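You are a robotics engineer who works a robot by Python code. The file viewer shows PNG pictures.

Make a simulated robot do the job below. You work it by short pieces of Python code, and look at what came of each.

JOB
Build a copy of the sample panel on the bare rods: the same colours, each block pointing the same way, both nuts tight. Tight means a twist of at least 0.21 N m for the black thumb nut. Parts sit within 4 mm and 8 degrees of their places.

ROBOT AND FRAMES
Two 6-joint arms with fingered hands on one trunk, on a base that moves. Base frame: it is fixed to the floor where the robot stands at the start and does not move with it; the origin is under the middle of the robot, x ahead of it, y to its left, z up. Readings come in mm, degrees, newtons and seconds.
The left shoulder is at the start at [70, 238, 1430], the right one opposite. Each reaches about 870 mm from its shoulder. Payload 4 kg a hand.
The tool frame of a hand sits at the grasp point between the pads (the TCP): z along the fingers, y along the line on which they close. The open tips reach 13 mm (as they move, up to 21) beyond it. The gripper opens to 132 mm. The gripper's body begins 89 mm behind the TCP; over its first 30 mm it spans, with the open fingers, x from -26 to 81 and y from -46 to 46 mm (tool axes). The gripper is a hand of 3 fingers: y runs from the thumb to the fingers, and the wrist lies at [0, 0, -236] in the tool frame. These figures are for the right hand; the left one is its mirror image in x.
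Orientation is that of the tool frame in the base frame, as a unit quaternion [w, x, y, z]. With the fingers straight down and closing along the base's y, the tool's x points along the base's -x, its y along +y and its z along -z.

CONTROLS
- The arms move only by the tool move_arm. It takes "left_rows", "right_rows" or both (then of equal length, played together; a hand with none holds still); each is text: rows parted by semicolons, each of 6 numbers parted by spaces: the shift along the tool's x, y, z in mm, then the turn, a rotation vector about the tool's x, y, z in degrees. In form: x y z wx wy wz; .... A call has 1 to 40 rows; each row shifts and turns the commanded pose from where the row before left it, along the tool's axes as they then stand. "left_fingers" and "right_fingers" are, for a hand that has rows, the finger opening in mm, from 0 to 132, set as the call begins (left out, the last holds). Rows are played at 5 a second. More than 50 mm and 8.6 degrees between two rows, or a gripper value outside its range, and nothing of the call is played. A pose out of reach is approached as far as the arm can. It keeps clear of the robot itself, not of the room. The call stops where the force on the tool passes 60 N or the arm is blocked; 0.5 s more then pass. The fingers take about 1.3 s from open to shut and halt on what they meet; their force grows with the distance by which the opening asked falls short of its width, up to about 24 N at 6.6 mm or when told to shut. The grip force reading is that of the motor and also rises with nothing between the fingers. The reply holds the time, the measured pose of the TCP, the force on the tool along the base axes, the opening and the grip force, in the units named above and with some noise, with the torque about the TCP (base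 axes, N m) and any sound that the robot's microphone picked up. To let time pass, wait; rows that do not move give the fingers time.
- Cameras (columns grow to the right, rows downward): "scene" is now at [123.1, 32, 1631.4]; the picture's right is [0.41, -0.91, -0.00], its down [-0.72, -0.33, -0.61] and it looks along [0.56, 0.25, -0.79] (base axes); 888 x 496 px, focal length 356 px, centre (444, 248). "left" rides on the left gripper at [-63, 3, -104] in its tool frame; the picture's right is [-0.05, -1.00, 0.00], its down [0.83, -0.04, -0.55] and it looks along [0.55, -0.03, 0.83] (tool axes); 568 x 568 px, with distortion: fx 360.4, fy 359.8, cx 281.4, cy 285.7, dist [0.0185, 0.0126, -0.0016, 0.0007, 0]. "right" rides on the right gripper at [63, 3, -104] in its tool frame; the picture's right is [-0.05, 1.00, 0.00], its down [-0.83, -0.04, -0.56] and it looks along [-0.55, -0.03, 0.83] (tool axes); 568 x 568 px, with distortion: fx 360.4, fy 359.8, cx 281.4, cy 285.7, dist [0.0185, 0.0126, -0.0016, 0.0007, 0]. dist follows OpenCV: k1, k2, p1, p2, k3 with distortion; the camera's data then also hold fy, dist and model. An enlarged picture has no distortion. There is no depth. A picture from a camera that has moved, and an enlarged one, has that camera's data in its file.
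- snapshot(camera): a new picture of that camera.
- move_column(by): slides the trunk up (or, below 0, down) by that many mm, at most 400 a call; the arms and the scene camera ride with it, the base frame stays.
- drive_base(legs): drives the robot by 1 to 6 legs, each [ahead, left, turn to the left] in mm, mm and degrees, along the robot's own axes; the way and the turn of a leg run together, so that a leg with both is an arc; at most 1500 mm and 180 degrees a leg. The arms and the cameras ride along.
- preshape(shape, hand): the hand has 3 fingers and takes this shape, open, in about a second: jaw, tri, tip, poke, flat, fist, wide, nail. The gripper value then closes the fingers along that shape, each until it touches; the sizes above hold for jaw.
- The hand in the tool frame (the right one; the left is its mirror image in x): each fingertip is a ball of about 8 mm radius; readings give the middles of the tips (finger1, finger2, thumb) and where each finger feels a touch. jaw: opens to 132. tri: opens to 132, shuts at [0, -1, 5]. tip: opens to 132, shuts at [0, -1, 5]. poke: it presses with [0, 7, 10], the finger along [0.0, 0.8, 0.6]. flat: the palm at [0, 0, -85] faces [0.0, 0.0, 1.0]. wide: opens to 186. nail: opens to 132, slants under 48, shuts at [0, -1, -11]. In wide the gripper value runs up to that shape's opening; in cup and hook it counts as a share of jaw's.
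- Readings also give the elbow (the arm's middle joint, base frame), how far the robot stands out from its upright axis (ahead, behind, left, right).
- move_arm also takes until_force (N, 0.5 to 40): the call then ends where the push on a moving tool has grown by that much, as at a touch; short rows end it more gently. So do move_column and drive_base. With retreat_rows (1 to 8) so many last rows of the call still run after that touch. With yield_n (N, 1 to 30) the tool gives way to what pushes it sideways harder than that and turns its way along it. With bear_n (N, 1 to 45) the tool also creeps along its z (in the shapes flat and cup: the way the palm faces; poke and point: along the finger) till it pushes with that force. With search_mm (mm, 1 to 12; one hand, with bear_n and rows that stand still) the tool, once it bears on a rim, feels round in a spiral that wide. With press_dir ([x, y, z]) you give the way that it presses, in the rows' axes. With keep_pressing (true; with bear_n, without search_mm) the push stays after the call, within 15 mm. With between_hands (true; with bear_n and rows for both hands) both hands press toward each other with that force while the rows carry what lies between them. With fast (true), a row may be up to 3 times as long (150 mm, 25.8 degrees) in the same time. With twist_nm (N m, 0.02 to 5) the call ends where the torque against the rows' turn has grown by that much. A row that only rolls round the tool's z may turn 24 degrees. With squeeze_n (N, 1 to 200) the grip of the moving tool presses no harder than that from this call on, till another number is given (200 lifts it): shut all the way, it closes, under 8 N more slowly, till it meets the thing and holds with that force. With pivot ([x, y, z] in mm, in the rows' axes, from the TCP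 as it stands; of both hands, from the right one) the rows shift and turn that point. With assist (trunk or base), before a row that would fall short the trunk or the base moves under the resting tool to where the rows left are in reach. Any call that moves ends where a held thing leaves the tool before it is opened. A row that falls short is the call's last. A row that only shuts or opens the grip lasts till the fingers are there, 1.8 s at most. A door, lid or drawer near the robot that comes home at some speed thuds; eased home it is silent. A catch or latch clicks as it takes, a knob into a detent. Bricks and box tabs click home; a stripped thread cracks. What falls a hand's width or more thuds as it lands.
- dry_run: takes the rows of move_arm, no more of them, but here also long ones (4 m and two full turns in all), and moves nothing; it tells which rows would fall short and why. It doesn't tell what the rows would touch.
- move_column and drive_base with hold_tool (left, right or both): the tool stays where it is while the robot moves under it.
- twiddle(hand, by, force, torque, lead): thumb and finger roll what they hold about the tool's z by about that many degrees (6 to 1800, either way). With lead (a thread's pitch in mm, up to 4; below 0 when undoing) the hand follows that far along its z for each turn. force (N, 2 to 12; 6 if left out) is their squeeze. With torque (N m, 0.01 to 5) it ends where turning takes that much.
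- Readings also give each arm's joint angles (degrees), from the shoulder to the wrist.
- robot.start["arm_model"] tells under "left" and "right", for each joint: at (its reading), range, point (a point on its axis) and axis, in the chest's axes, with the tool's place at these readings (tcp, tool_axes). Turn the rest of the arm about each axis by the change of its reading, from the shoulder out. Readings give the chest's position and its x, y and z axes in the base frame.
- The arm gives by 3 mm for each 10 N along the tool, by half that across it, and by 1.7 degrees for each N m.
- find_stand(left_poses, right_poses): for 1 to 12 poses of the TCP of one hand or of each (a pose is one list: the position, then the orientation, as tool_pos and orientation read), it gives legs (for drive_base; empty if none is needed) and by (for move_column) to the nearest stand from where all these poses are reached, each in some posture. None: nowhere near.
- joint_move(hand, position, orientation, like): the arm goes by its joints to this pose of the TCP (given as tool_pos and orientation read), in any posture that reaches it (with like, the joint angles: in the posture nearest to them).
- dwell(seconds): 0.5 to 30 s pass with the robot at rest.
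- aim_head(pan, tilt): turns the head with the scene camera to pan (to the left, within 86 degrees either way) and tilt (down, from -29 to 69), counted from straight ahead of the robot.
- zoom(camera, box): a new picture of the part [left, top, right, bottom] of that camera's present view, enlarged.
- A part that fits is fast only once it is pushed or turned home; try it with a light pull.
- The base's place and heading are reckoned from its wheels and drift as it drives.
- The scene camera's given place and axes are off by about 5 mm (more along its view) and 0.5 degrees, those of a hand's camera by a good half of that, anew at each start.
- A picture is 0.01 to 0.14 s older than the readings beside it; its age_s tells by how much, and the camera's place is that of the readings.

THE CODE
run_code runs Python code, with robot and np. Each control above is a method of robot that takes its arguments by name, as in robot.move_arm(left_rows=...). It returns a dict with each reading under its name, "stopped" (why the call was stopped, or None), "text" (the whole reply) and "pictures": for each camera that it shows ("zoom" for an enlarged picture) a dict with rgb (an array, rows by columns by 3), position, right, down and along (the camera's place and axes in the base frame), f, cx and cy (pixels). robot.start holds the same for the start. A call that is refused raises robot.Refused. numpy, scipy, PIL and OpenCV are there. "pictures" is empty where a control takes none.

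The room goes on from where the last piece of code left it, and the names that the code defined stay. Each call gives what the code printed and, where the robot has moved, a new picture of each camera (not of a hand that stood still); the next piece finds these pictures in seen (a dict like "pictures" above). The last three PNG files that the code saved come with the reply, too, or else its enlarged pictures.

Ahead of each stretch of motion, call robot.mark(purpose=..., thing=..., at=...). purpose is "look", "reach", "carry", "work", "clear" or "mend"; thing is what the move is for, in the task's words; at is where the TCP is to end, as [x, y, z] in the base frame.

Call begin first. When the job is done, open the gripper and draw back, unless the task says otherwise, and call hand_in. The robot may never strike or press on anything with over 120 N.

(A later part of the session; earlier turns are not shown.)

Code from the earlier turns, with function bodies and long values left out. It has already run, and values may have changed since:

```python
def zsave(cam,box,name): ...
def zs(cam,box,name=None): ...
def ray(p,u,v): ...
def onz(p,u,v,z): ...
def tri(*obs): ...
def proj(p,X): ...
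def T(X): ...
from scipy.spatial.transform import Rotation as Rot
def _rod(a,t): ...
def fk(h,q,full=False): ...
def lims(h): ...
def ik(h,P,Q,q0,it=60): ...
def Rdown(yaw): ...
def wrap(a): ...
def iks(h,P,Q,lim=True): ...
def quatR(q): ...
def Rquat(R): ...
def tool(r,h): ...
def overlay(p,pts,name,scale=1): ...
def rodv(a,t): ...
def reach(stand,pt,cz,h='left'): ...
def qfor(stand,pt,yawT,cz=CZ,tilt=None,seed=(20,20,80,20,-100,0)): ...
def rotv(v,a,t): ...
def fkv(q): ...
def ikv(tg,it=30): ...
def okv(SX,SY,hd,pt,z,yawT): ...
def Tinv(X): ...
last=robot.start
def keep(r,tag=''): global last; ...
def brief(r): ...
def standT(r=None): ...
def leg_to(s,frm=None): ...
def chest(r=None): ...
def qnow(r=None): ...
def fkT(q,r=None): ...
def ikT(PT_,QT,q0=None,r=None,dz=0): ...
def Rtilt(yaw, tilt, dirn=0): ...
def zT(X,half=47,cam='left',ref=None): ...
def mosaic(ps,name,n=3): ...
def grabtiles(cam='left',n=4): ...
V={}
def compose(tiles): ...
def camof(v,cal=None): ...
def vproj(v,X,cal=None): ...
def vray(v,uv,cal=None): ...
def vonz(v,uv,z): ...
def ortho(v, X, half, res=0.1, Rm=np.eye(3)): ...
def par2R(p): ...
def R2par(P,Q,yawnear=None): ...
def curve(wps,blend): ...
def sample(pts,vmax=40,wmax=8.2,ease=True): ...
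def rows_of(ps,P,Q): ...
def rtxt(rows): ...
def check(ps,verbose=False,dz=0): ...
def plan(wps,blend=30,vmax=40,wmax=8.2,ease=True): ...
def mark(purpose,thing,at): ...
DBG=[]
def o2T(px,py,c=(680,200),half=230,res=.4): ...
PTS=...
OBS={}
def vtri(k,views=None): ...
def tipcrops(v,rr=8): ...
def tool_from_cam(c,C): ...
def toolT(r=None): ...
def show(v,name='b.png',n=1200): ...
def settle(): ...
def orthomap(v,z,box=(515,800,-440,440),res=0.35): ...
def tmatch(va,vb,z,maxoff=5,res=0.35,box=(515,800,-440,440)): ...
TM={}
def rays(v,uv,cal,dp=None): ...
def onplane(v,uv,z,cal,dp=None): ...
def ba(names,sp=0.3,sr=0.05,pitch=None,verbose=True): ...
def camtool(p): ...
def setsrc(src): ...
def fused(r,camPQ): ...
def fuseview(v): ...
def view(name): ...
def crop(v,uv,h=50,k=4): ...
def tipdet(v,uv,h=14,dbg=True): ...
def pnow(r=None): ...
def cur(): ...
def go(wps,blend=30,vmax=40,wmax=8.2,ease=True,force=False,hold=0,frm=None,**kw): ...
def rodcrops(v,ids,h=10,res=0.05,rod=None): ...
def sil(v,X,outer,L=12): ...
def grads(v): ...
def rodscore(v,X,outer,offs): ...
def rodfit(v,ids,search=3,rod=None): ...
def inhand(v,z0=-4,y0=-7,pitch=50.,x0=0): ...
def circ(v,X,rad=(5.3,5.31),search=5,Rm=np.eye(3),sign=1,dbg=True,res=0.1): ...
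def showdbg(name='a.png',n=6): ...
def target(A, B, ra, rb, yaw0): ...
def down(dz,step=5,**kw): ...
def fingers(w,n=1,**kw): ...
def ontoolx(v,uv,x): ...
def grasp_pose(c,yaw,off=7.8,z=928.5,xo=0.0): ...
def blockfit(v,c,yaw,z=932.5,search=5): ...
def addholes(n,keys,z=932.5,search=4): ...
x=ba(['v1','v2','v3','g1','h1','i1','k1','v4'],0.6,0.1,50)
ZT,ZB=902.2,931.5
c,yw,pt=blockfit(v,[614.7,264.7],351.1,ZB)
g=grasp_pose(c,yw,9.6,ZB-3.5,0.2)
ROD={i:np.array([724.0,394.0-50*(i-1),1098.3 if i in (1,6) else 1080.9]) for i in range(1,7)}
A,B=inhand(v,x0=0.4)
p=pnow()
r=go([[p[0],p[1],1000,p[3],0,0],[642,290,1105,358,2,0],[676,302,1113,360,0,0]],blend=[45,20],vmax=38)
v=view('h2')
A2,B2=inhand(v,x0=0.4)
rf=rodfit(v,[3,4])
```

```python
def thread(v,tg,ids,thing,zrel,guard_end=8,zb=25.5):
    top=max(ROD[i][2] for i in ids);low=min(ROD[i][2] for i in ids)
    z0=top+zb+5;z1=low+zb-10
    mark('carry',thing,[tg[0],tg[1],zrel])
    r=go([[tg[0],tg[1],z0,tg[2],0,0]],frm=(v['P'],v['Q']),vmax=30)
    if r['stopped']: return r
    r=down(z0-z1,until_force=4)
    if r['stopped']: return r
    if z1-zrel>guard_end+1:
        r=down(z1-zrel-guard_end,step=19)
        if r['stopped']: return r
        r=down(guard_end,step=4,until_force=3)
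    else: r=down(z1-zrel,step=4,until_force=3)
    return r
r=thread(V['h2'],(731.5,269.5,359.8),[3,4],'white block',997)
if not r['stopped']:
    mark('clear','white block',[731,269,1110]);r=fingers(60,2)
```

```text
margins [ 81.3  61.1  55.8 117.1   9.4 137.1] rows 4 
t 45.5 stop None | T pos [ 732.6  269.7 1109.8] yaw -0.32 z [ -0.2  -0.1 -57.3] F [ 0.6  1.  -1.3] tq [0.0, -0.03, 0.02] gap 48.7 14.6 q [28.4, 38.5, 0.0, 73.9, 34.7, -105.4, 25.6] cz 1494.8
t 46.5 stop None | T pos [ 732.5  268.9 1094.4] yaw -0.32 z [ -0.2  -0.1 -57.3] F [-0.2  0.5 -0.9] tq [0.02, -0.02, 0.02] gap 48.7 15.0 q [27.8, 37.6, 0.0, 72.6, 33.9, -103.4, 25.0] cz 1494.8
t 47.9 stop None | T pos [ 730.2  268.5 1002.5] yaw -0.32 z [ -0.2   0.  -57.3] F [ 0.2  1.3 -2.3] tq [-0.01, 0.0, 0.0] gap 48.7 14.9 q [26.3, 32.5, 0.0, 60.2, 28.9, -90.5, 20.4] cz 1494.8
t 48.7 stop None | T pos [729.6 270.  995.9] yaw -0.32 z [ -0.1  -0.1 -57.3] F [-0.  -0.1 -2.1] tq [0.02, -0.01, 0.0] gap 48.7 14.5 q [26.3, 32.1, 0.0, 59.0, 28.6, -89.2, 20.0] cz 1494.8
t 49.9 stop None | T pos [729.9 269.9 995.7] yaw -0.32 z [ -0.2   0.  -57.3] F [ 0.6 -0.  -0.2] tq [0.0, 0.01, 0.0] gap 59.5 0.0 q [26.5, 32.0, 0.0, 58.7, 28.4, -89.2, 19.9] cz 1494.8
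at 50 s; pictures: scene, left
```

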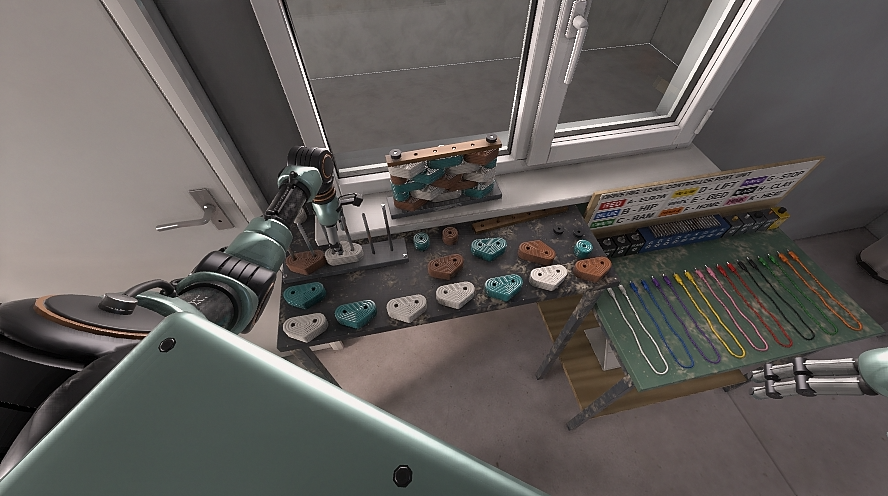

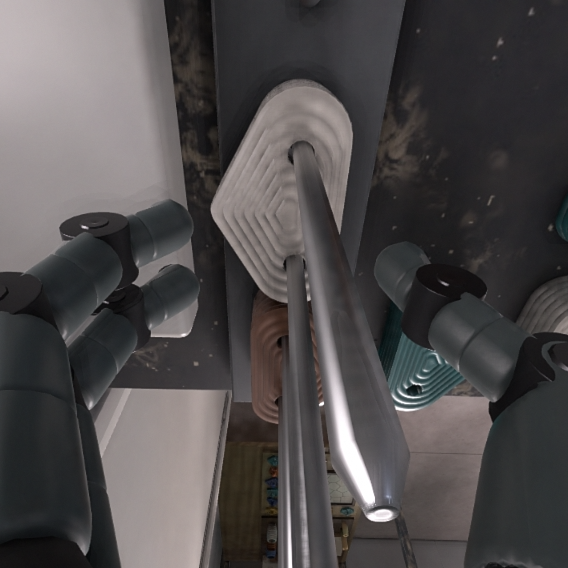

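```python
def blockpos(k,views):
    a,b=[np.mean([vonz(V[n],OBS[n,k+s],ZB) for n in views],0) for s in 'ab'];d=b-a
    return (a+b)/2,np.degrees(np.arctan2(d[1],d[0]))+270
BL={k:blockpos(k,vs) for k,vs in {'T1':['h1','i1'],'W1':['h1','i1'],'W2':['v1'],'B2':['v1','v2'],'W3':['v1','v2'],'T2':['v1']}.items()};print(BL)
def hover(key,thing,via,blend,off=9.6,w=56,dz=33,name=None,vmax=38):
    c,yw=BL[key];g=grasp_pose(c,yw,off,ZB+dz)
    mark('reach',thing,g)
    r=go(via+[g],blend=blend,vmax=vmax,left_fingers=w)
    v=view(name or 'p'+key);c2,yw2,pt=blockfit(v,c,yw,ZB,6);print('shift',c2-c,R2par(v['P'],v['Q']))
    return v,c2,yw2
p=pnow()
v,c,yw=hover('T1','teal block',[[p[0],p[1],1112,360,0,0],[662,280,1110,338,0,0],[630,362,1005,205,0,0]],[16,35,25]);showdbg()
```

```text
{'T1': (array([634.9, 376.1, 931.5]), np.float64(180.13577794257392)), 'W1': (array([545.7, 371.9, 931.5]), np.float64(179.55874309921336)), 'W2': (array([545.5, 129.1, 931.5]), np.float64(180.09889211760066)), 'B2': (array([644.7,   9.8, 931.5]), np.float64(186.17930677618125)), 'W3': (array([557. ,   4. , 931.5]), np.float64(180.09570631633338)), 'T2': (array([557. , 252.1, 931.5]), np.float64(180.09838434006753))}
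margins [ 57.8  56.   50.5 110.4   9.   23.4] rows 26 
t 55.6 stop None | T pos [625.  377.4 963.1] yaw -179.59 z [ -0.3  -0.2 -57.3] F [ 0.1 -0.5 -0.1] tq [0.01, -0.01, -0.01] gap 56.0 0.1 q [-8.5, 50.3, 0.0, 83.5, 51.4, -77.4, -148.6] cz 1493.9
block [634.4 376.5 931.5] pitch 50.05 yaw 180.14
shift [-0.5  0.4  0. ] [624.9 378.3 962.9 180.3  -0.2  -0.2]
at 56 s; pictures: scene, left, a.png
```

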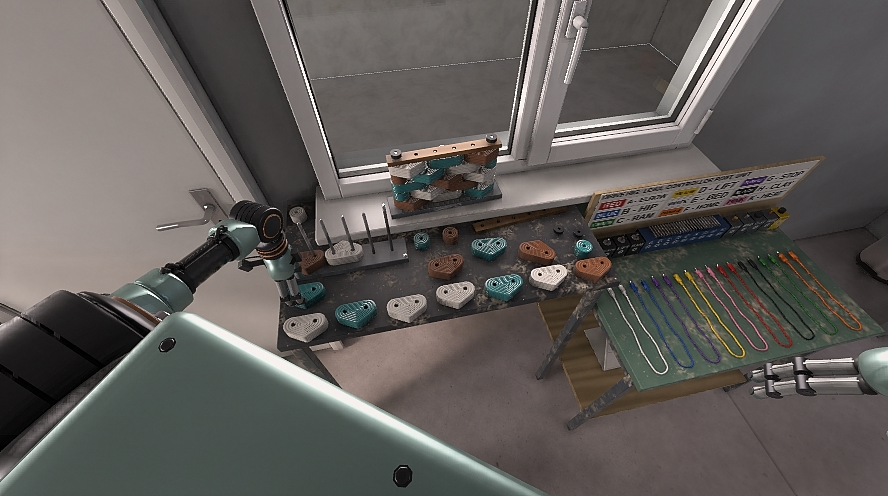

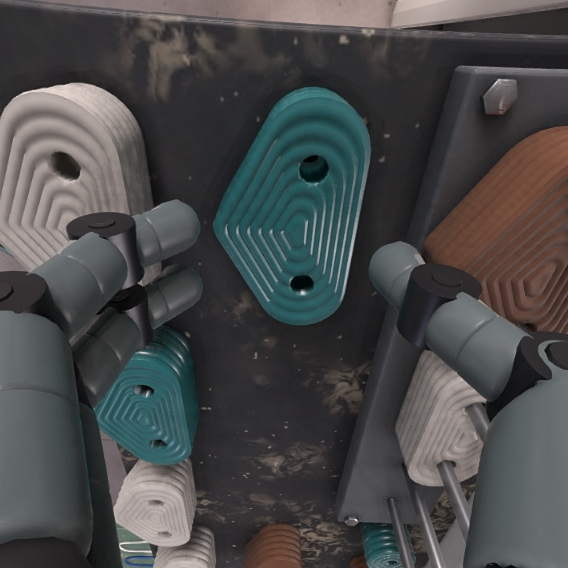

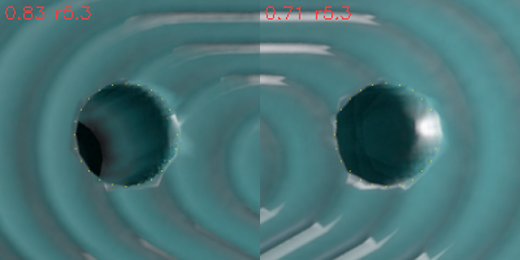

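```python
def grasp(v,c,yw,thing,off=9.0,name=None):
    g=grasp_pose(c,yw,off,ZB-3.5,0.2);mark('reach',thing,g)
    r=go([g],frm=(v['P'],v['Q']),vmax=10,until_force=4)
    if r['stopped']: raise RuntimeError('touch on the way down')
    r=fingers(35,1,squeeze_n=15)
    vg=view(name or 'g');A,B=inhand(vg);return A,B
def carry(thing,wps,blend,ids,at,name,vmax=38):
    p=pnow();mark('carry',thing,at)
    r=go([[p[0],p[1],1000,p[3],0,0]]+wps,blend=blend,vmax=vmax)
    v=view(name);A2,B2=inhand(v);rf=rodfit(v,ids);print(R2par(v['P'],v['Q']))
    d=np.mean([rf[i]-ROD[i] for i in ids],0)
    return v,A2,B2,d
A,B=grasp(v,c,yw,'teal block',9.4,'gT1')
v,A2,B2,d=carry('teal block',[[645,265,1110,180,2,0],[676,190,1130,180,3,0]],[45,30],[4,5],[716.5,169,1014],'h3')
showdbg();print(target((A+A2)/2,(B+B2)/2,ROD[5]+d,ROD[6]+d,180))
```

```text
margins [ 58.6  67.2  61.8 113.8  37.4  18.9] rows 5 
t 57.5 stop None | T pos [627.3 374.3 927.2] yaw 179.93 z [  0.2   0.1 -57.3] F [ 0.2 -0.1 -0.2] tq [-0.02, 0.03, -0.03] gap 56.2 0.0 q [-5.2, 44.2, 0.0, 77.5, 45.5, -75.8, -152.7] cz 1493.9
t 58.4 stop None | T pos [627.4 374.3 926.8] yaw 179.93 z [  0.1   0.2 -57.3] F [0.3 0.6 1.1] tq [0.01, 0.01, 0.01] gap 50.0 15.0 q [-5.2, 44.2, 0.0, 77.5, 45.4, -75.8, -152.7] cz 1493.9
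   !! left_touch: [[-8.8, 28.9, 5.6], [8.9, 26.6, 5.2], [-0.2, -27.2, 4.3]]
holes in hand [-28.4  -7.5  -4.8] [21.6 -7.8 -4.8]
margins [ 57.9  51.4  45.5 109.9   1.7  21.1] rows 10 
t 61.0 stop None | T pos [ 674.4  188.8 1131.5] yaw 179.94 z [  3.   -0.3 -57.2] F [ 0.4  0.3 -2.2] tq [-0.02, 0.0, 0.01] gap 49.7 15.5 q [24.9, 29.1, 0.0, 91.8, 27.7, -113.7, -143.6] cz 1493.8
holes in hand [-28.5  -7.6  -4.7] [21.5 -7.9 -4.7]
rod 4 [ 723.4  244.1 1080.9] d [-0.6, 0.1] score 0.24
rod 5 [ 724.   193.9 1080.9] d [-0.05, -0.15] score 0.13
[ 673.6  189.  1132.4  179.9    3.    -0.3]
(np.float64(715.9746360937287), np.float64(165.54915919856614), np.float64(179.71565596402888))
at 61 s; pictures: scene, left, a.png
```

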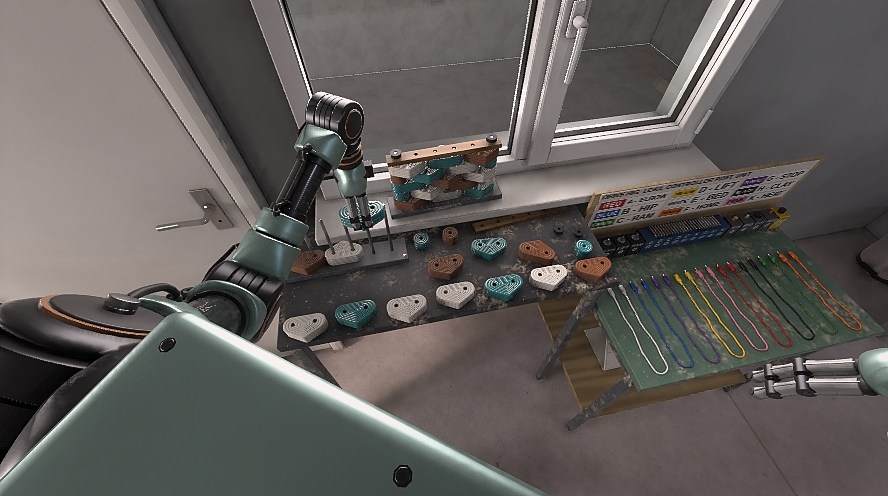

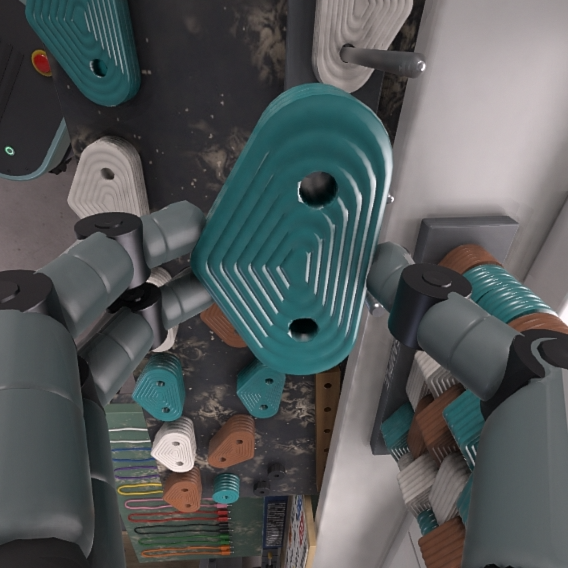

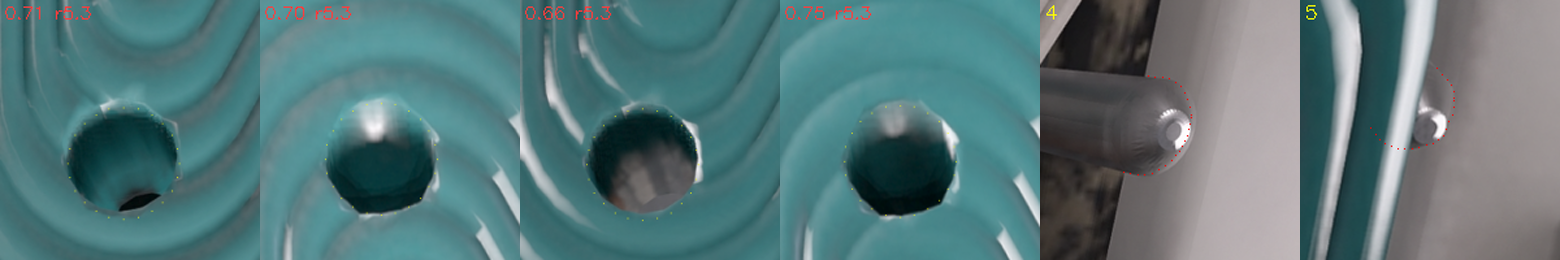

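```python
def above(v,tg,ids,thing,zrel,name,see,zb=25.0):
    top=max(ROD[i][2] for i in ids)
    mark('carry',thing,[tg[0],tg[1],zrel])
    r=go([[tg[0],tg[1],top+zb+5,tg[2],0,0]],frm=(v['P'],v['Q']),vmax=30)
    v2=view(name);print('fused',R2par(v2['P'],v2['Q']))
    rf=rodfit(v2,see) if see else {}
    return v2,rf
v2,rf=above(v,(716.0,165.7,179.8),[5,6],'teal block',1014,'a3',[4]);show(v2,n=1000);showdbg()
for n in ('v1','v2','v3','h3'):
    M=tmatch(V[n],v2,ZT);dd=np.array([m[3]-m[2] for m in M]);print(n,len(dd),*((np.median(dd,0),dd.std(0)) if len(dd) else ()))
```

```text
margins [ 94.3  47.   57.4 138.5   1.8  20.8] rows 3 
t 62.1 stop None | T pos [ 718.3  164.1 1126.3] yaw 179.93 z [  0.2   0.3 -57.3] F [ 0.2  0.3 -2. ] tq [0.03, 0.0, -0.01] gap 49.6 15.4 q [36.4, 24.0, 0.0, 73.9, 20.2, -111.2, -151.0] cz 1494.5
fused [ 717.7  165.1 1127.2  179.9    0.3    0.3]
rod 4 [ 720.8  240.7 1080.9] d [-3.2, -3.3] score 0.02
v1 21 [0.3 0.3 0. ] [0.5 0.2 0. ]
v2 29 [0.9 0.1 0. ] [0.5 0.1 0. ]
v3 20 [ 0.1 -0.2  0. ] [0.8 0.7 0. ]
h3 55 [0.6 0.7 0. ] [0.7 0.5 0. ]
at 62 s; pictures: scene, left, b.png, a.png
```

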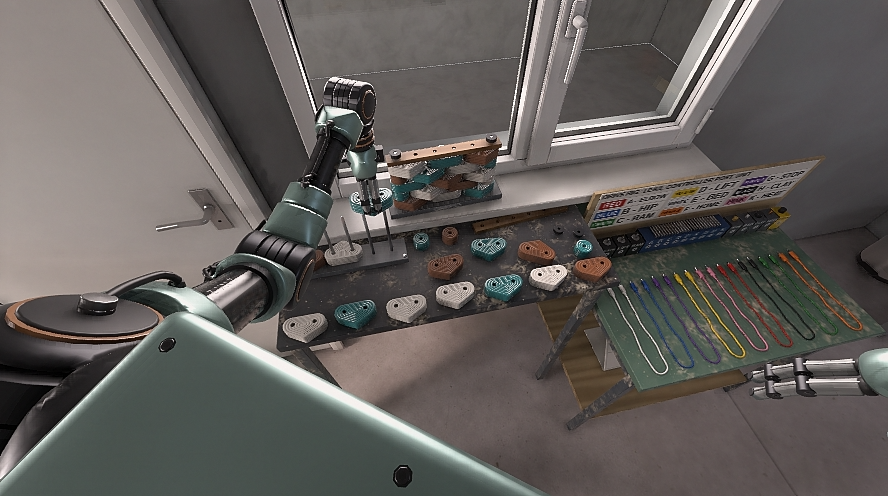

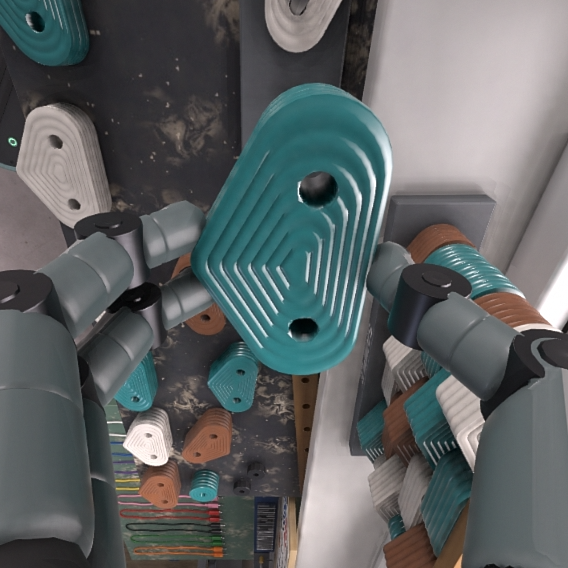

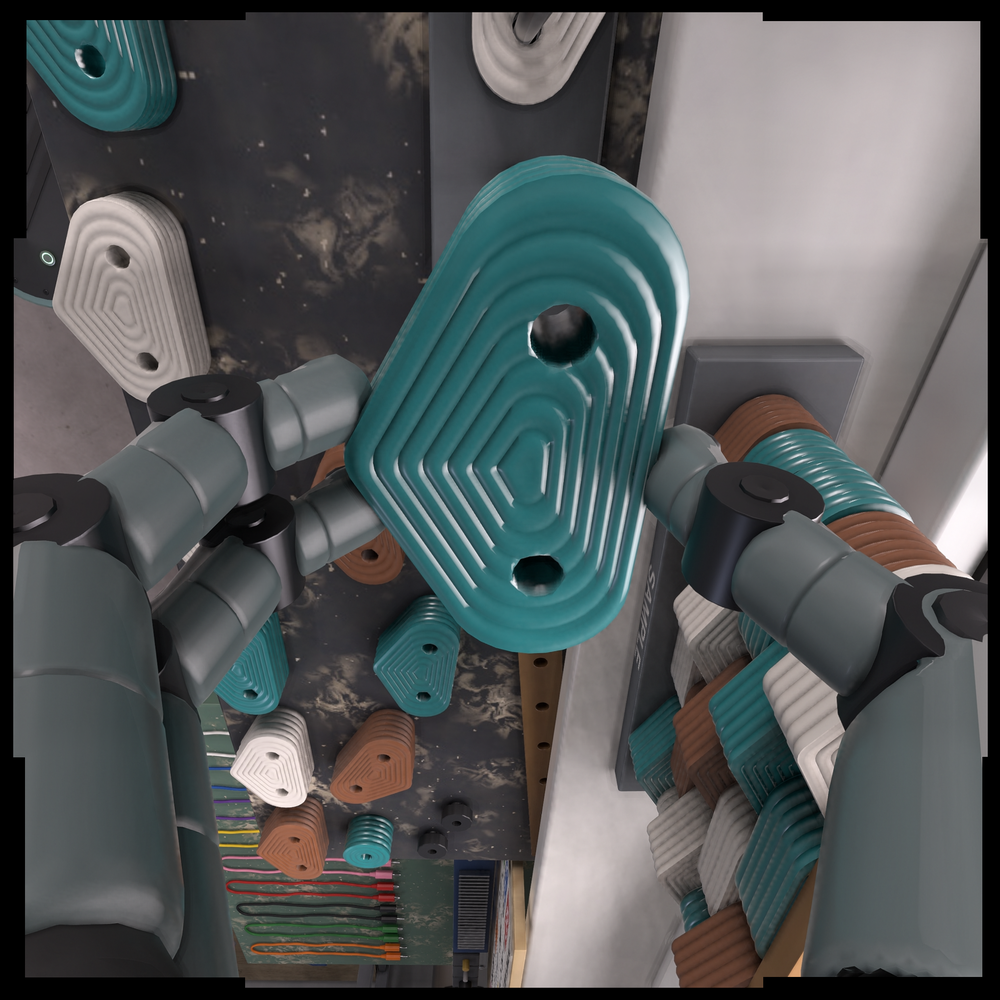

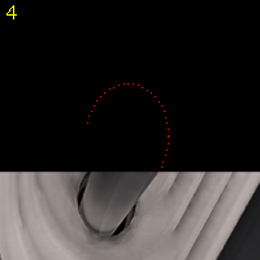

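```python
def insert(v2,ids,zrel,corr=(0,0),guard_end=8,zb=25.0,dyaw=0):
    low=min(ROD[i][2] for i in ids);z0=v2['P'][2];z1=low+zb-10
    Q=v2['Q'];dz=z0-z1;n=max(2,int(np.ceil((dz-1)/5)))
    rows=[np.r_[Q.T@np.array([corr[0],corr[1],-1.]),0,0,-dyaw]]+[np.r_[Q.T@np.array([0,0,-(dz-1)/n]),0,0,0]]*n
    r=keep(robot.move_arm(left_rows=rtxt(rows),until_force=4));brief(r)
    if r['stopped']: return r
    if z1-zrel>guard_end+1:
        r=down(z1-zrel-guard_end,step=19)
        if r['stopped']: return r
        r=down(guard_end,step=4,until_force=3)
    else: r=down(z1-zrel,step=4,until_force=3)
    return r
r=insert(v2,[5,6],1014.5,(-0.9,1.1))
if not r['stopped']:
    mark('clear','teal block',[716,166,1120]);r=fingers(60,2)
```

```text
t 64.1 stop None | T pos [ 716.1  167.1 1096.5] yaw 179.93 z [  0.2   0.3 -57.3] F [ 0.3  0.4 -1.5] tq [-0.03, 0.01, -0.02] gap 49.6 14.9 q [34.2, 23.5, 0.0, 71.7, 19.8, -106.9, -151.5] cz 1494.5
t 65.7 stop None | T pos [ 716.4  168.8 1019. ] yaw 179.84 z [  0.2   0.3 -57.3] F [ 1.3 -3.2 -2.5] tq [-0.01, 0.02, -0.04] gap 49.6 15.0 q [32.3, 21.2, 0.0, 61.3, 17.6, -94.9, -154.0] cz 1494.5
t 66.6 stop None | T pos [ 717.7  168.5 1013. ] yaw 179.84 z [  0.2   0.3 -57.3] F [-0.2 -3.9 -1.2] tq [-0.01, 0.0, -0.02] gap 49.6 15.4 q [32.7, 21.0, 0.0, 59.8, 17.4, -93.9, -154.4] cz 1493.5
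t 68.3 stop None | T pos [ 718.1  168.8 1012.5] yaw 179.84 z [  0.1   0.4 -57.3] F [ 0.5 -0.4  0. ] tq [0.0, -0.02, 0.01] gap 59.1 0.0 q [32.8, 20.9, 0.0, 59.3, 17.1, -93.6, -154.4] cz 1493.6
at 68 s; pictures: scene, left
```

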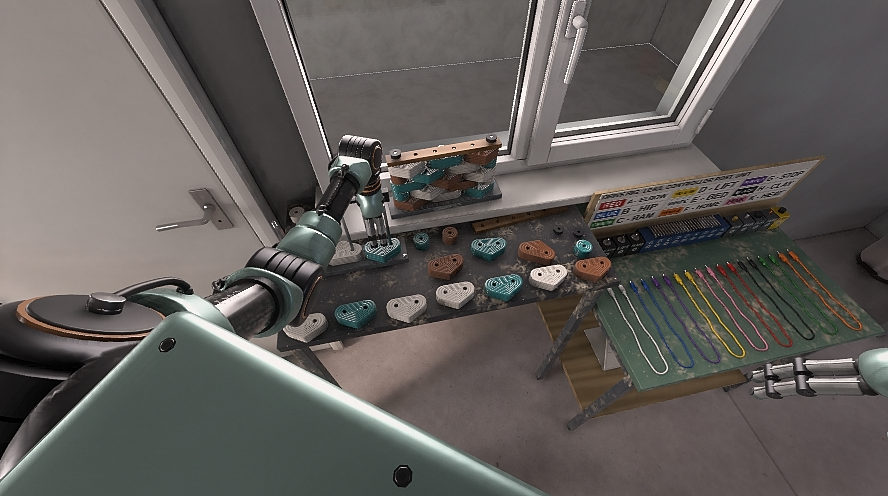

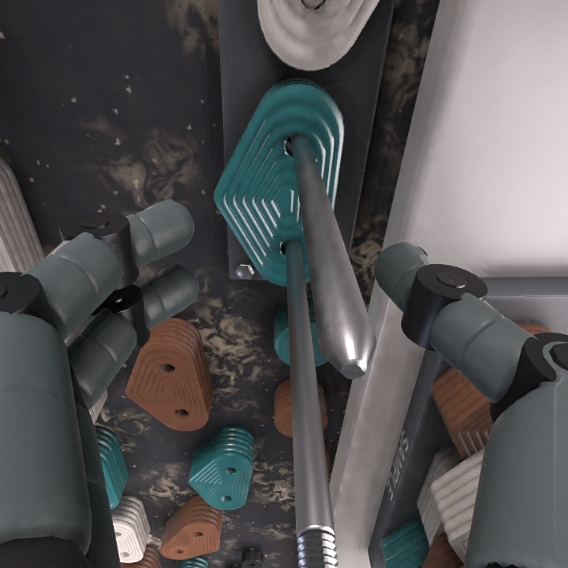

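```python
def down(dz,step=5,**kw):
    Q=cur()[1];n=max(1,int(np.ceil(abs(dz)/step)));d=Q.T@np.array([0,0,-dz/n])
    r=keep(robot.move_arm(left_rows=rtxt([[*d,0,0,0]]*n),**kw));brief(r);return r
p=pnow()
v,c,yw=hover('W1','white block',[[p[0],p[1],1122,180,0,0],[660,215,1112,180,3,0],[560,345,985,180,0,0]],[16,35,25],off=8.5,w=60);showdbg()
```

```text
margins [ 37.3  44.6  41.3 110.2   3.9  18.1] rows 13 
t 71.4 stop None | T pos [534.  370.1 964.4] yaw 179.68 z [  0.1  -0.2 -57.3] F [-0.4 -0.8  0.4] tq [0.0, 0.02, -0.02] gap 59.4 0.0 q [-29.3, 59.0, 0.0, 103.7, 53.6, -68.0, -131.5] cz 1493.1
block [545.6 371.5 931.5] pitch 49.85 yaw 179.50
shift [-0.1 -0.4  0. ] [533.8 369.5 964.9 179.7   0.1  -0.3]
at 71 s; pictures: scene, left, a.png
```

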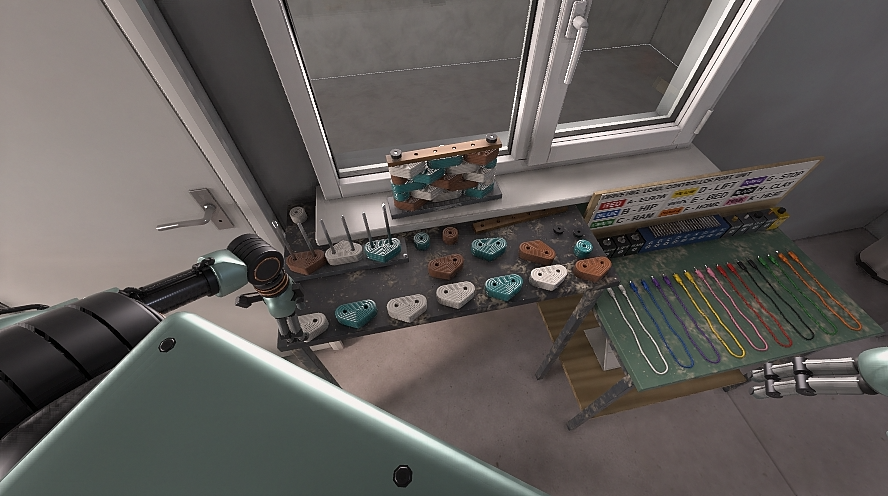

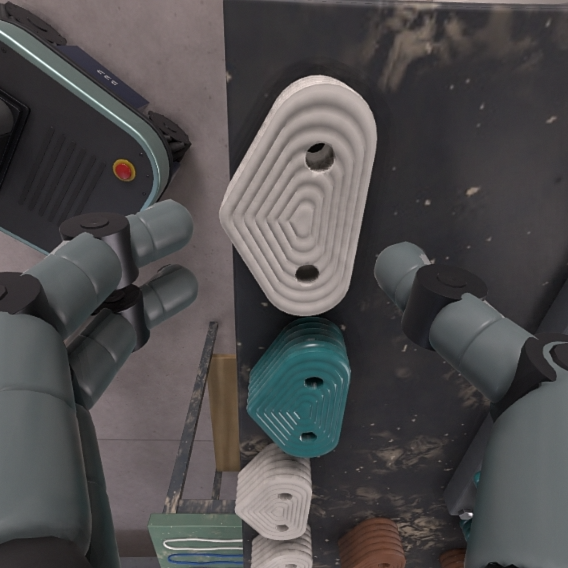

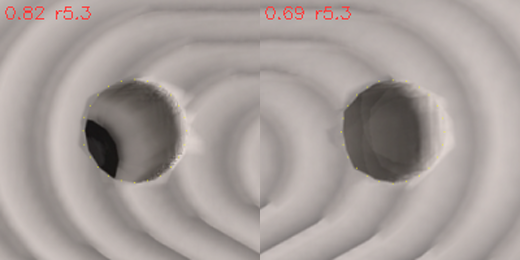

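```python
CMD=[v['P']+[0.7,0.5,0],v['Q'].copy()]   # best guess of the pose the arm converges to
RAW=[CMD[0].copy(),CMD[1].copy()];TR=[]
def send(rows,gain=0.35,**kw):
    for i in range(0,len(rows),40):
        rr=[np.round(x,3) for x in rows[i:i+40]]
        r=keep(robot.move_arm(left_rows=rtxt(rr),**kw))
        for S in (CMD,RAW):
            for x in rr: S[0]=S[0]+S[1]@x[:3];S[1]=S[1]@Rot.from_rotvec(np.radians(x[3:])).as_matrix()
        if r['stopped']: break
    P,Q=cur()
    if r['stopped'] or any(k in kw for k in ('bear_n','yield_n')): resync()
    else:
        TR.append((RAW[0].copy(),P-RAW[0]));e=P-CMD[0];w=Rot.from_matrix(Q@CMD[1].T).as_rotvec()
        print('   meas-cmd',e,'raw',P-RAW[0],'rot',np.round(np.degrees(w),2).tolist())
        CMD[0]=CMD[0]+gain*e;CMD[1]=Rot.from_rotvec(gain*w).as_matrix()@CMD[1]
    brief(r)
    for ln in r['text'].split('\n'):
        if any(w_ in ln.lower() for w_ in ('sound','heard','short','thud','click','touch','micro')): print('   !!',ln)
    return r
def resync():
    P,Q=cur();CMD[:]=[P.copy(),Q.copy()];RAW[:]=[P.copy(),Q.copy()]
def pcmd(): return R2par(*CMD)
def go(wps,blend=30,vmax=40,wmax=8.2,ease=True,force=False,hold=0,frm=None,**kw):
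    P,Q=CMD
    ps=sample(curve([R2par(P,Q)]+list(wps),blend),vmax,wmax,ease)
    if not check(ps) and not force: raise RuntimeError('path out of limits')
    return send(rows_of(ps,P,Q)+[np.zeros(6)]*hold,**kw)
def down(dz,step=5,**kw):
    n=max(1,int(np.ceil(abs(dz)/step)));d=CMD[1].T@np.array([0,0,-dz/n]);kw.setdefault('gain',0.1)
    return send([np.r_[d,0,0,0]]*n,**kw)
def fingers(w,n=1,**kw): return send([np.zeros(6)]*n,gain=0.1,left_fingers=w,**kw)
def carry(thing,wps,blend,ids,at,name,vmax=38,zl=1000):
    p=pcmd();mark('carry',thing,at)
    r=go([[p[0],p[1],zl,p[3],0,0]]+wps,blend=blend,vmax=vmax)
    v=view(name);A2,B2=inhand(v);rf=rodfit(v,ids);print(R2par(v['P'],v['Q']))
    d=np.mean([rf[i]-ROD[i] for i in ids],0)
    return v,A2,B2,d
A,B=grasp(v,c,yw,'white block',8.3,'gW1')
v,A2,B2,d=carry('white block',[[630,325,1060,180,0,0],[655,332,1108,180,0,0],[672,340,1114,180,0,0]],[25,30,10],[1,2],[716.5,319,996],'h4',zl=985)
showdbg();print(target((A+A2)/2,(B+B2)/2,ROD[2]+d,ROD[3]+d,180))
```

```text
margins [ 37.7  72.3  41.5 111.3  44.8  32.9] rows 5 
   meas-cmd [ 0.6  2.6 -1. ] raw [ 0.6  2.6 -1. ] rot [0.33, 0.04, 0.17]
t 73.2 stop None | T pos [538.  374.6 926.9] yaw 179.68 z [ -0.    0.4 -57.3] F [ 0.2  1.  -0.1] tq [0.01, 0.02, -0.01] gap 59.4 0.0 q [-24.0, 49.2, 0.0, 96.1, 47.1, -70.3, -139.0] cz 1493.1
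   meas-cmd [ 0.8  1.5 -0.7] raw [ 1.   2.4 -1. ] rot [0.19, 0.01, 0.12]
t 74.2 stop None | T pos [538.2 374.5 926.7] yaw 179.68 z [ -0.    0.4 -57.3] F [ 0.7 -0.1  0.8] tq [0.0, 0.02, -0.02] gap 49.2 15.0 q [-23.9, 49.2, 0.0, 96.1, 47.1, -70.3, -139.0] cz 1493.1
   !! left_touch: [[-8.9, 27.5, 4.8], [8.9, 28.7, 5.0], [0.4, -27.4, 4.3]]
holes in hand [-24.2  -7.   -5.4] [25.8 -7.1 -5.4]
margins [ 36.1  77.   39.1 103.8  19.1  29.8] rows 8 
   meas-cmd [ 0.1  0.4 -1.8] raw [ 0.5  1.2 -2.4] rot [-0.22, 0.3, -0.29]
t 76.4 stop None | T pos [ 673.   339.5 1111.9] yaw 179.68 z [ -0.3  -0.2 -57.3] F [-0.6  0.3 -2.8] tq [-0.01, 0.02, -0.05] gap 49.0 14.2 q [4.8, 59.3, 0.0, 91.6, 59.7, -95.6, -142.6] cz 1493.2
   !! left_touch: [[-8.9, 26.9, 4.9], [9.1, 28.2, 4.8], [-0.5, -27.7, 4.2]]
holes in hand [-25.9  -6.9  -1.2] [24.1 -6.9 -1.2]
rod 1 [ 723.3  394.2 1098.3] d [-0.7, 0.25] score 0.41
rod 2 [ 723.8  343.9 1080.9] d [-0.2, -0.1] score 0.40
[ 672.1  340.4 1112.2  179.7   -0.3   -0.2]
(np.float64(716.5892025082389), np.float64(319.0140906560417), np.float64(179.97302415641298))
at 76 s; pictures: scene, left, a.png
```

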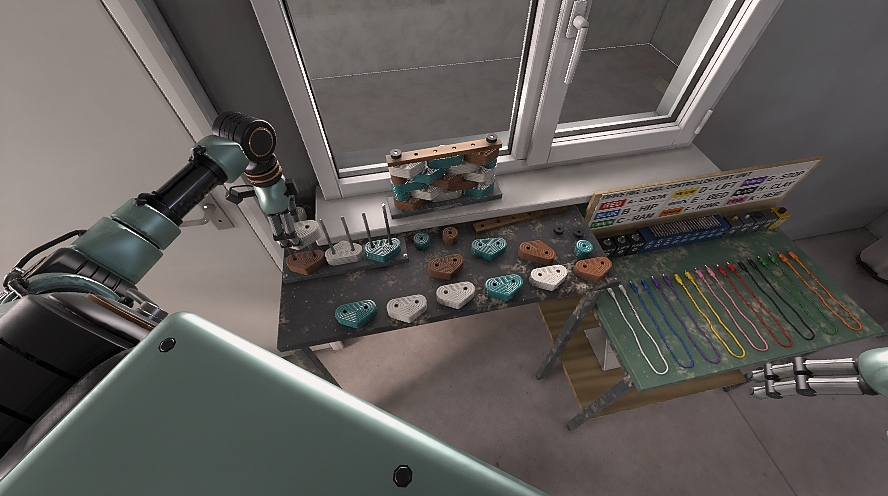

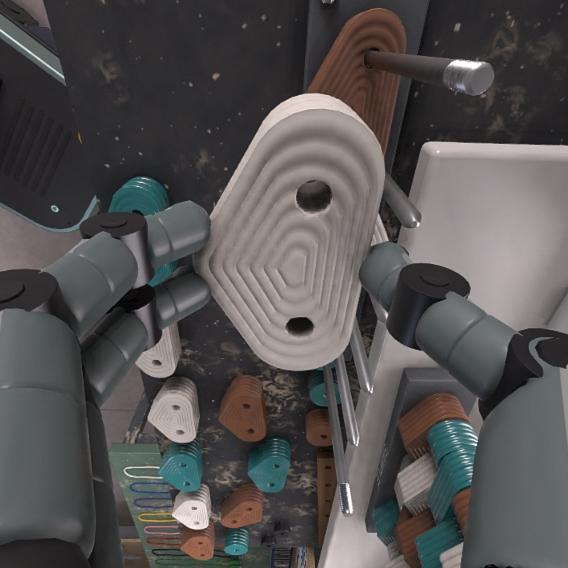

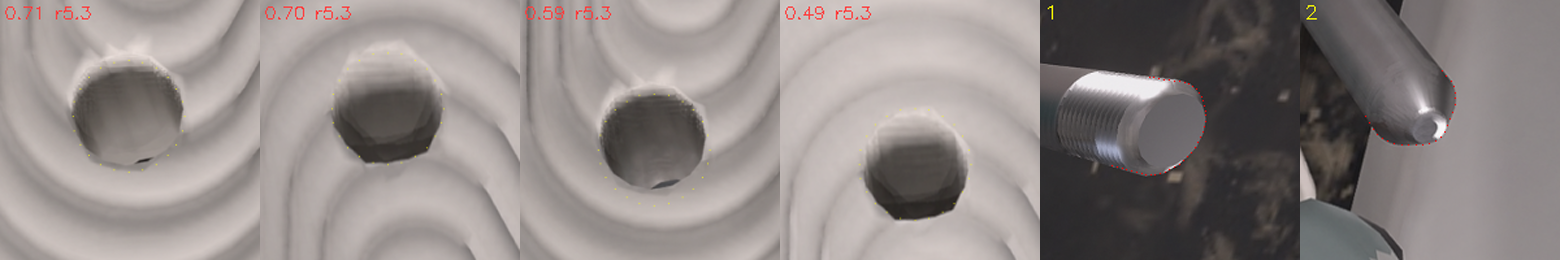

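```python
def outline_model():
    # block frame = tool-like: x along the holes, y toward the point, origin between the holes on the top face
    return None
for n in ('g2','gW1','h4'):
    v_=V[n];z={'g2':-3.8,'gW1':-5,'h4':1}[n]
    o=ortho(v_,v_['P']+v_['Q']@np.array([0,0,z]),56,0.14,v_['Q']@np.diag([1,-1,-1.]))
    DBG.append(np.rot90(o)[100:-100].copy())
mosaic(DBG,'a.png',2);DBG.clear()
print(last['left_fingertips'],last['left_touch'])
```

```text
[[-12.0, 32.3, 5.3], [11.8, 33.0, 5.1], [-0.1, -32.9, 3.9]] [[-8.9, 26.9, 4.9], [9.1, 28.2, 4.8], [-0.5, -27.7, 4.2]]
at 76 s; pictures: a.png
```

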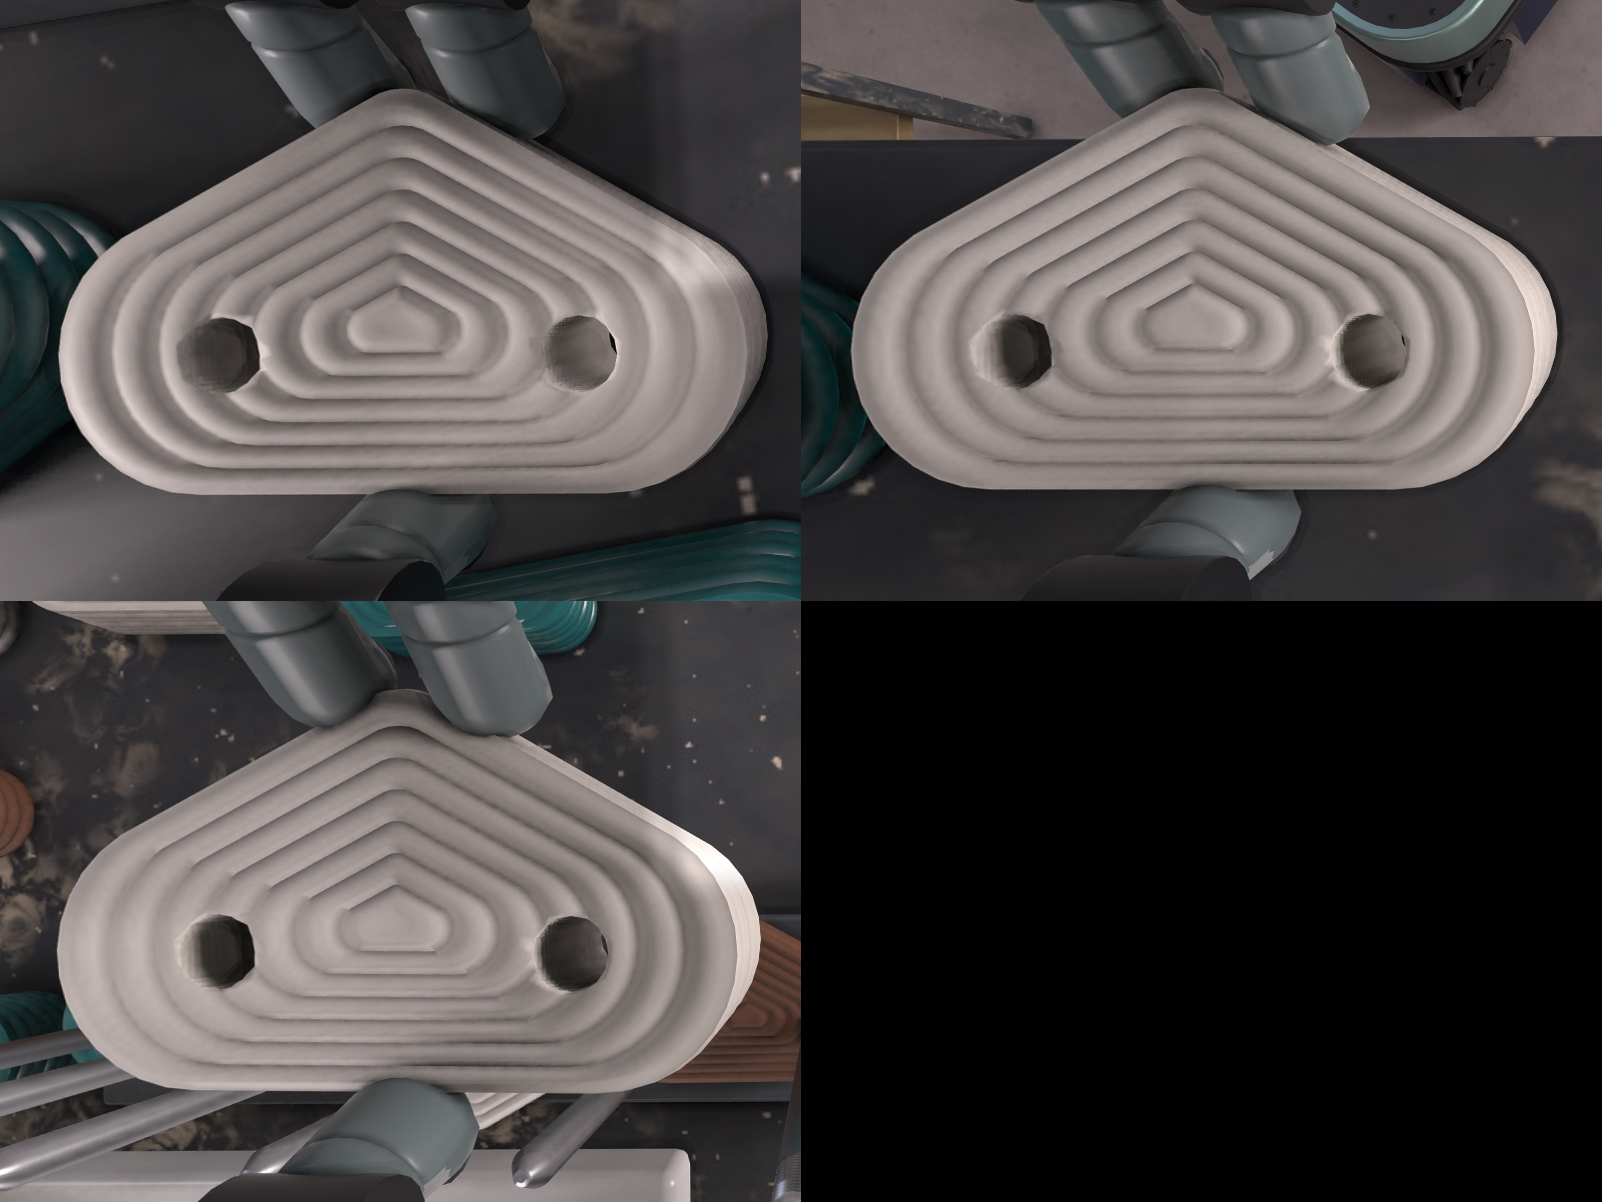

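```python
A=np.array([-24.1,-7.0,2.1]);B=np.array([25.9,-7.0,2.1])
tg=target(A,B,ROD[2]+d,ROD[3]+d,180);print(tg)
p=pcmd()
mark('carry','white block',[tg[0],tg[1],997])
r=go([[p[0]+12,p[1]-6,1120,180,0,0],[tg[0],tg[1],1119,tg[2],0,0]],blend=10,vmax=13)
v2=view('a4');print(R2par(v2['P'],v2['Q']),pcmd());inhand(v2,z0=2,x0=1);rodfit(v2,[1,5]);showdbg()
```

```text
(np.float64(716.55), np.float64(319.975), np.float64(180.0))
margins [ 73.7  71.1  53.8 106.5  11.7  20.2] rows 5 
   meas-cmd [ 0.5 -0.3  0.1] raw [ 0.9  0.6 -1.2] rot [0.14, 0.19, 0.22]
t 77.8 stop None | T pos [ 717.8  318.9 1118.5] yaw -179.75 z [ -0.2   0.1 -57.3] F [-0.6 -0.7 -1.3] tq [0.01, 0.02, -0.02] gap 49.0 14.9 q [20.4, 48.2, 0.0, 79.7, 45.8, -103.5, -151.4] cz 1493.2
   !! left_touch: [[-9.2, 26.9, 5.4], [9.2, 27.5, 4.6], [0.4, -26.3, 3.4]]
[ 717.   319.7 1119.1  180.2   -0.2    0.1] [ 716.7  319.9 1119.   180.1   -0.1    0. ]
holes in hand [-24.4  -7.3   1.1] [25.6 -7.1  1.1]
rod 1 [ 722.   392.6 1098.3] d [-2.05, -1.4] score 0.04
rod 5 [ 724.   193.9 1080.9] d [-0.05, -0.15] score 0.39
at 78 s; pictures: scene, left, a.png
```

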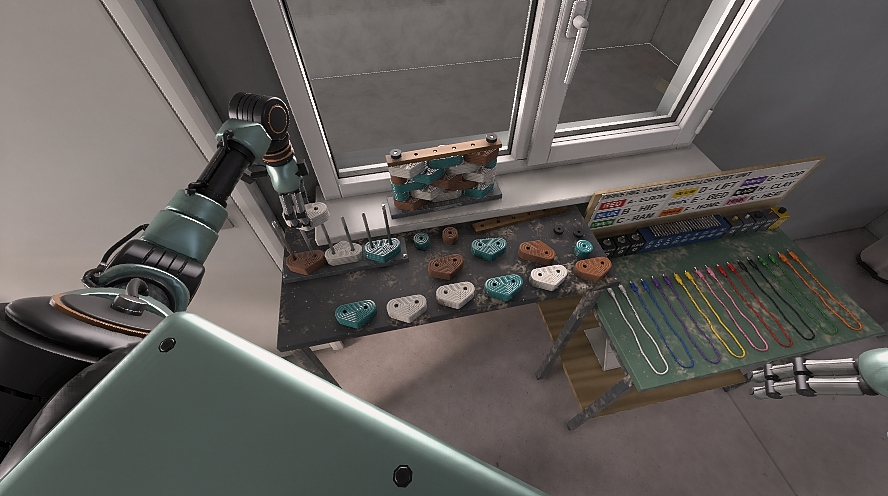

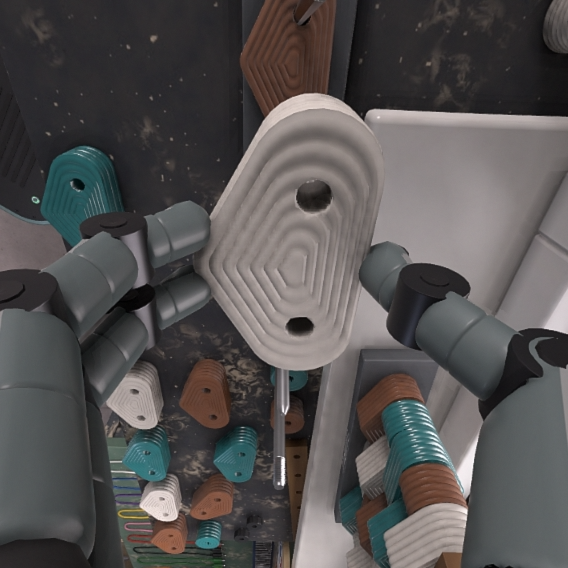

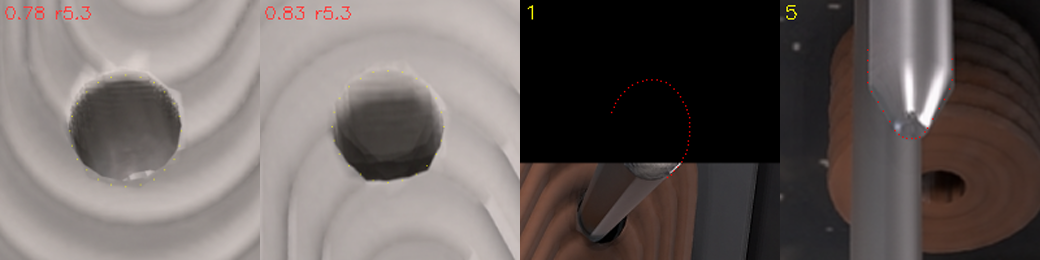

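```python
def insert(ids,zrel,corr=(0,0),guard_end=8,zb=25.0,dyaw=0):
    low=min(ROD[i][2] for i in ids);z0=CMD[0][2];z1=low+zb-10
    Q=CMD[1];dz=z0-z1;n=max(2,int(np.ceil((dz-1)/5)))
    rows=[np.r_[Q.T@np.array([corr[0],corr[1],-1.]),0,0,-dyaw]]+[np.r_[Q.T@np.array([0,0,-(dz-1)/n]),0,0,0]]*n
    r=send(rows,gain=0.1,until_force=4)
    if r['stopped']: return r
    if z1-zrel>guard_end+6:
        r=down(z1-zrel-guard_end,step=19)
        if r['stopped']: return r
        r=down(guard_end,step=4,until_force=3)
    else: r=down(z1-zrel,step=4,until_force=3)
    return r
r=insert([2,3],1010,zb=31)
if not r['stopped']:
    mark('clear','white block',[716,320,1120]);r=fingers(60,2)
```

```text
meas-cmd [-0.1 -0.7  1.6] raw [0.4 0.2 0.3] rot [0.1, 0.05, 0.1]
t 79.7 stop None | T pos [ 718.1  319.  1102.8] yaw -179.75 z [ -0.1   0.2 -57.3] F [-0.3  0.3 -2.2] tq [-0.01, 0.01, 0.0] gap 49.0 15.5 q [19.6, 47.1, 0.0, 78.6, 44.6, -101.7, -152.1] cz 1493.2
   !! left_touch: [[-8.2, 27.0, 4.3], [9.4, 28.2, 5.2], [0.0, -27.3, 3.9]]
   meas-cmd [-0.5  1.6  1. ] raw [-0.2  2.5 -0.2] rot [0.11, 0.1, 0.09]
t 81.3 stop None | T pos [ 717.4  321.7 1018.8] yaw -179.75 z [ -0.2   0.1 -57.3] F [ 0.1 -0.4 -2. ] tq [0.0, -0.04, -0.02] gap 49.0 14.9 q [18.4, 40.6, 0.0, 68.1, 38.0, -91.5, -157.6] cz 1493.2
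   !! left_touch: [[-9.0, 27.3, 5.5], [9.4, 27.5, 5.1], [-0.1, -27.1, 3.7]]
   meas-cmd [ 0.6 -0.4  0.8] raw [ 0.8  0.7 -0.2] rot [0.08, 0.13, 0.07]
t 82.1 stop None | T pos [ 717.7  318.7 1009.7] yaw -179.75 z [ -0.2   0.1 -57.3] F [ 1.1 -0.8 -2.3] tq [-0.02, 0.04, 0.01] gap 49.0 15.2 q [19.0, 39.7, 0.0, 66.4, 37.0, -90.5, -158.4] cz 1493.2
   !! left_touch: [[-8.7, 27.1, 5.4], [8.0, 28.1, 4.9], [0.3, -26.8, 3.7]]
   meas-cmd [ 1.3 -0.7  0.7] raw [ 1.5  0.4 -0.2] rot [0.09, 0.05, 0.07]
t 83.2 stop None | T pos [ 718.2  318.4 1009.6] yaw -179.75 z [ -0.1   0.2 -57.3] F [0.4 0.5 0.5] tq [0.02, 0.04, -0.01] gap 59.0 0.0 q [19.2, 39.6, 0.0, 66.2, 36.9, -90.5, -158.5] cz 1493.4
at 83 s; pictures: scene, left
```

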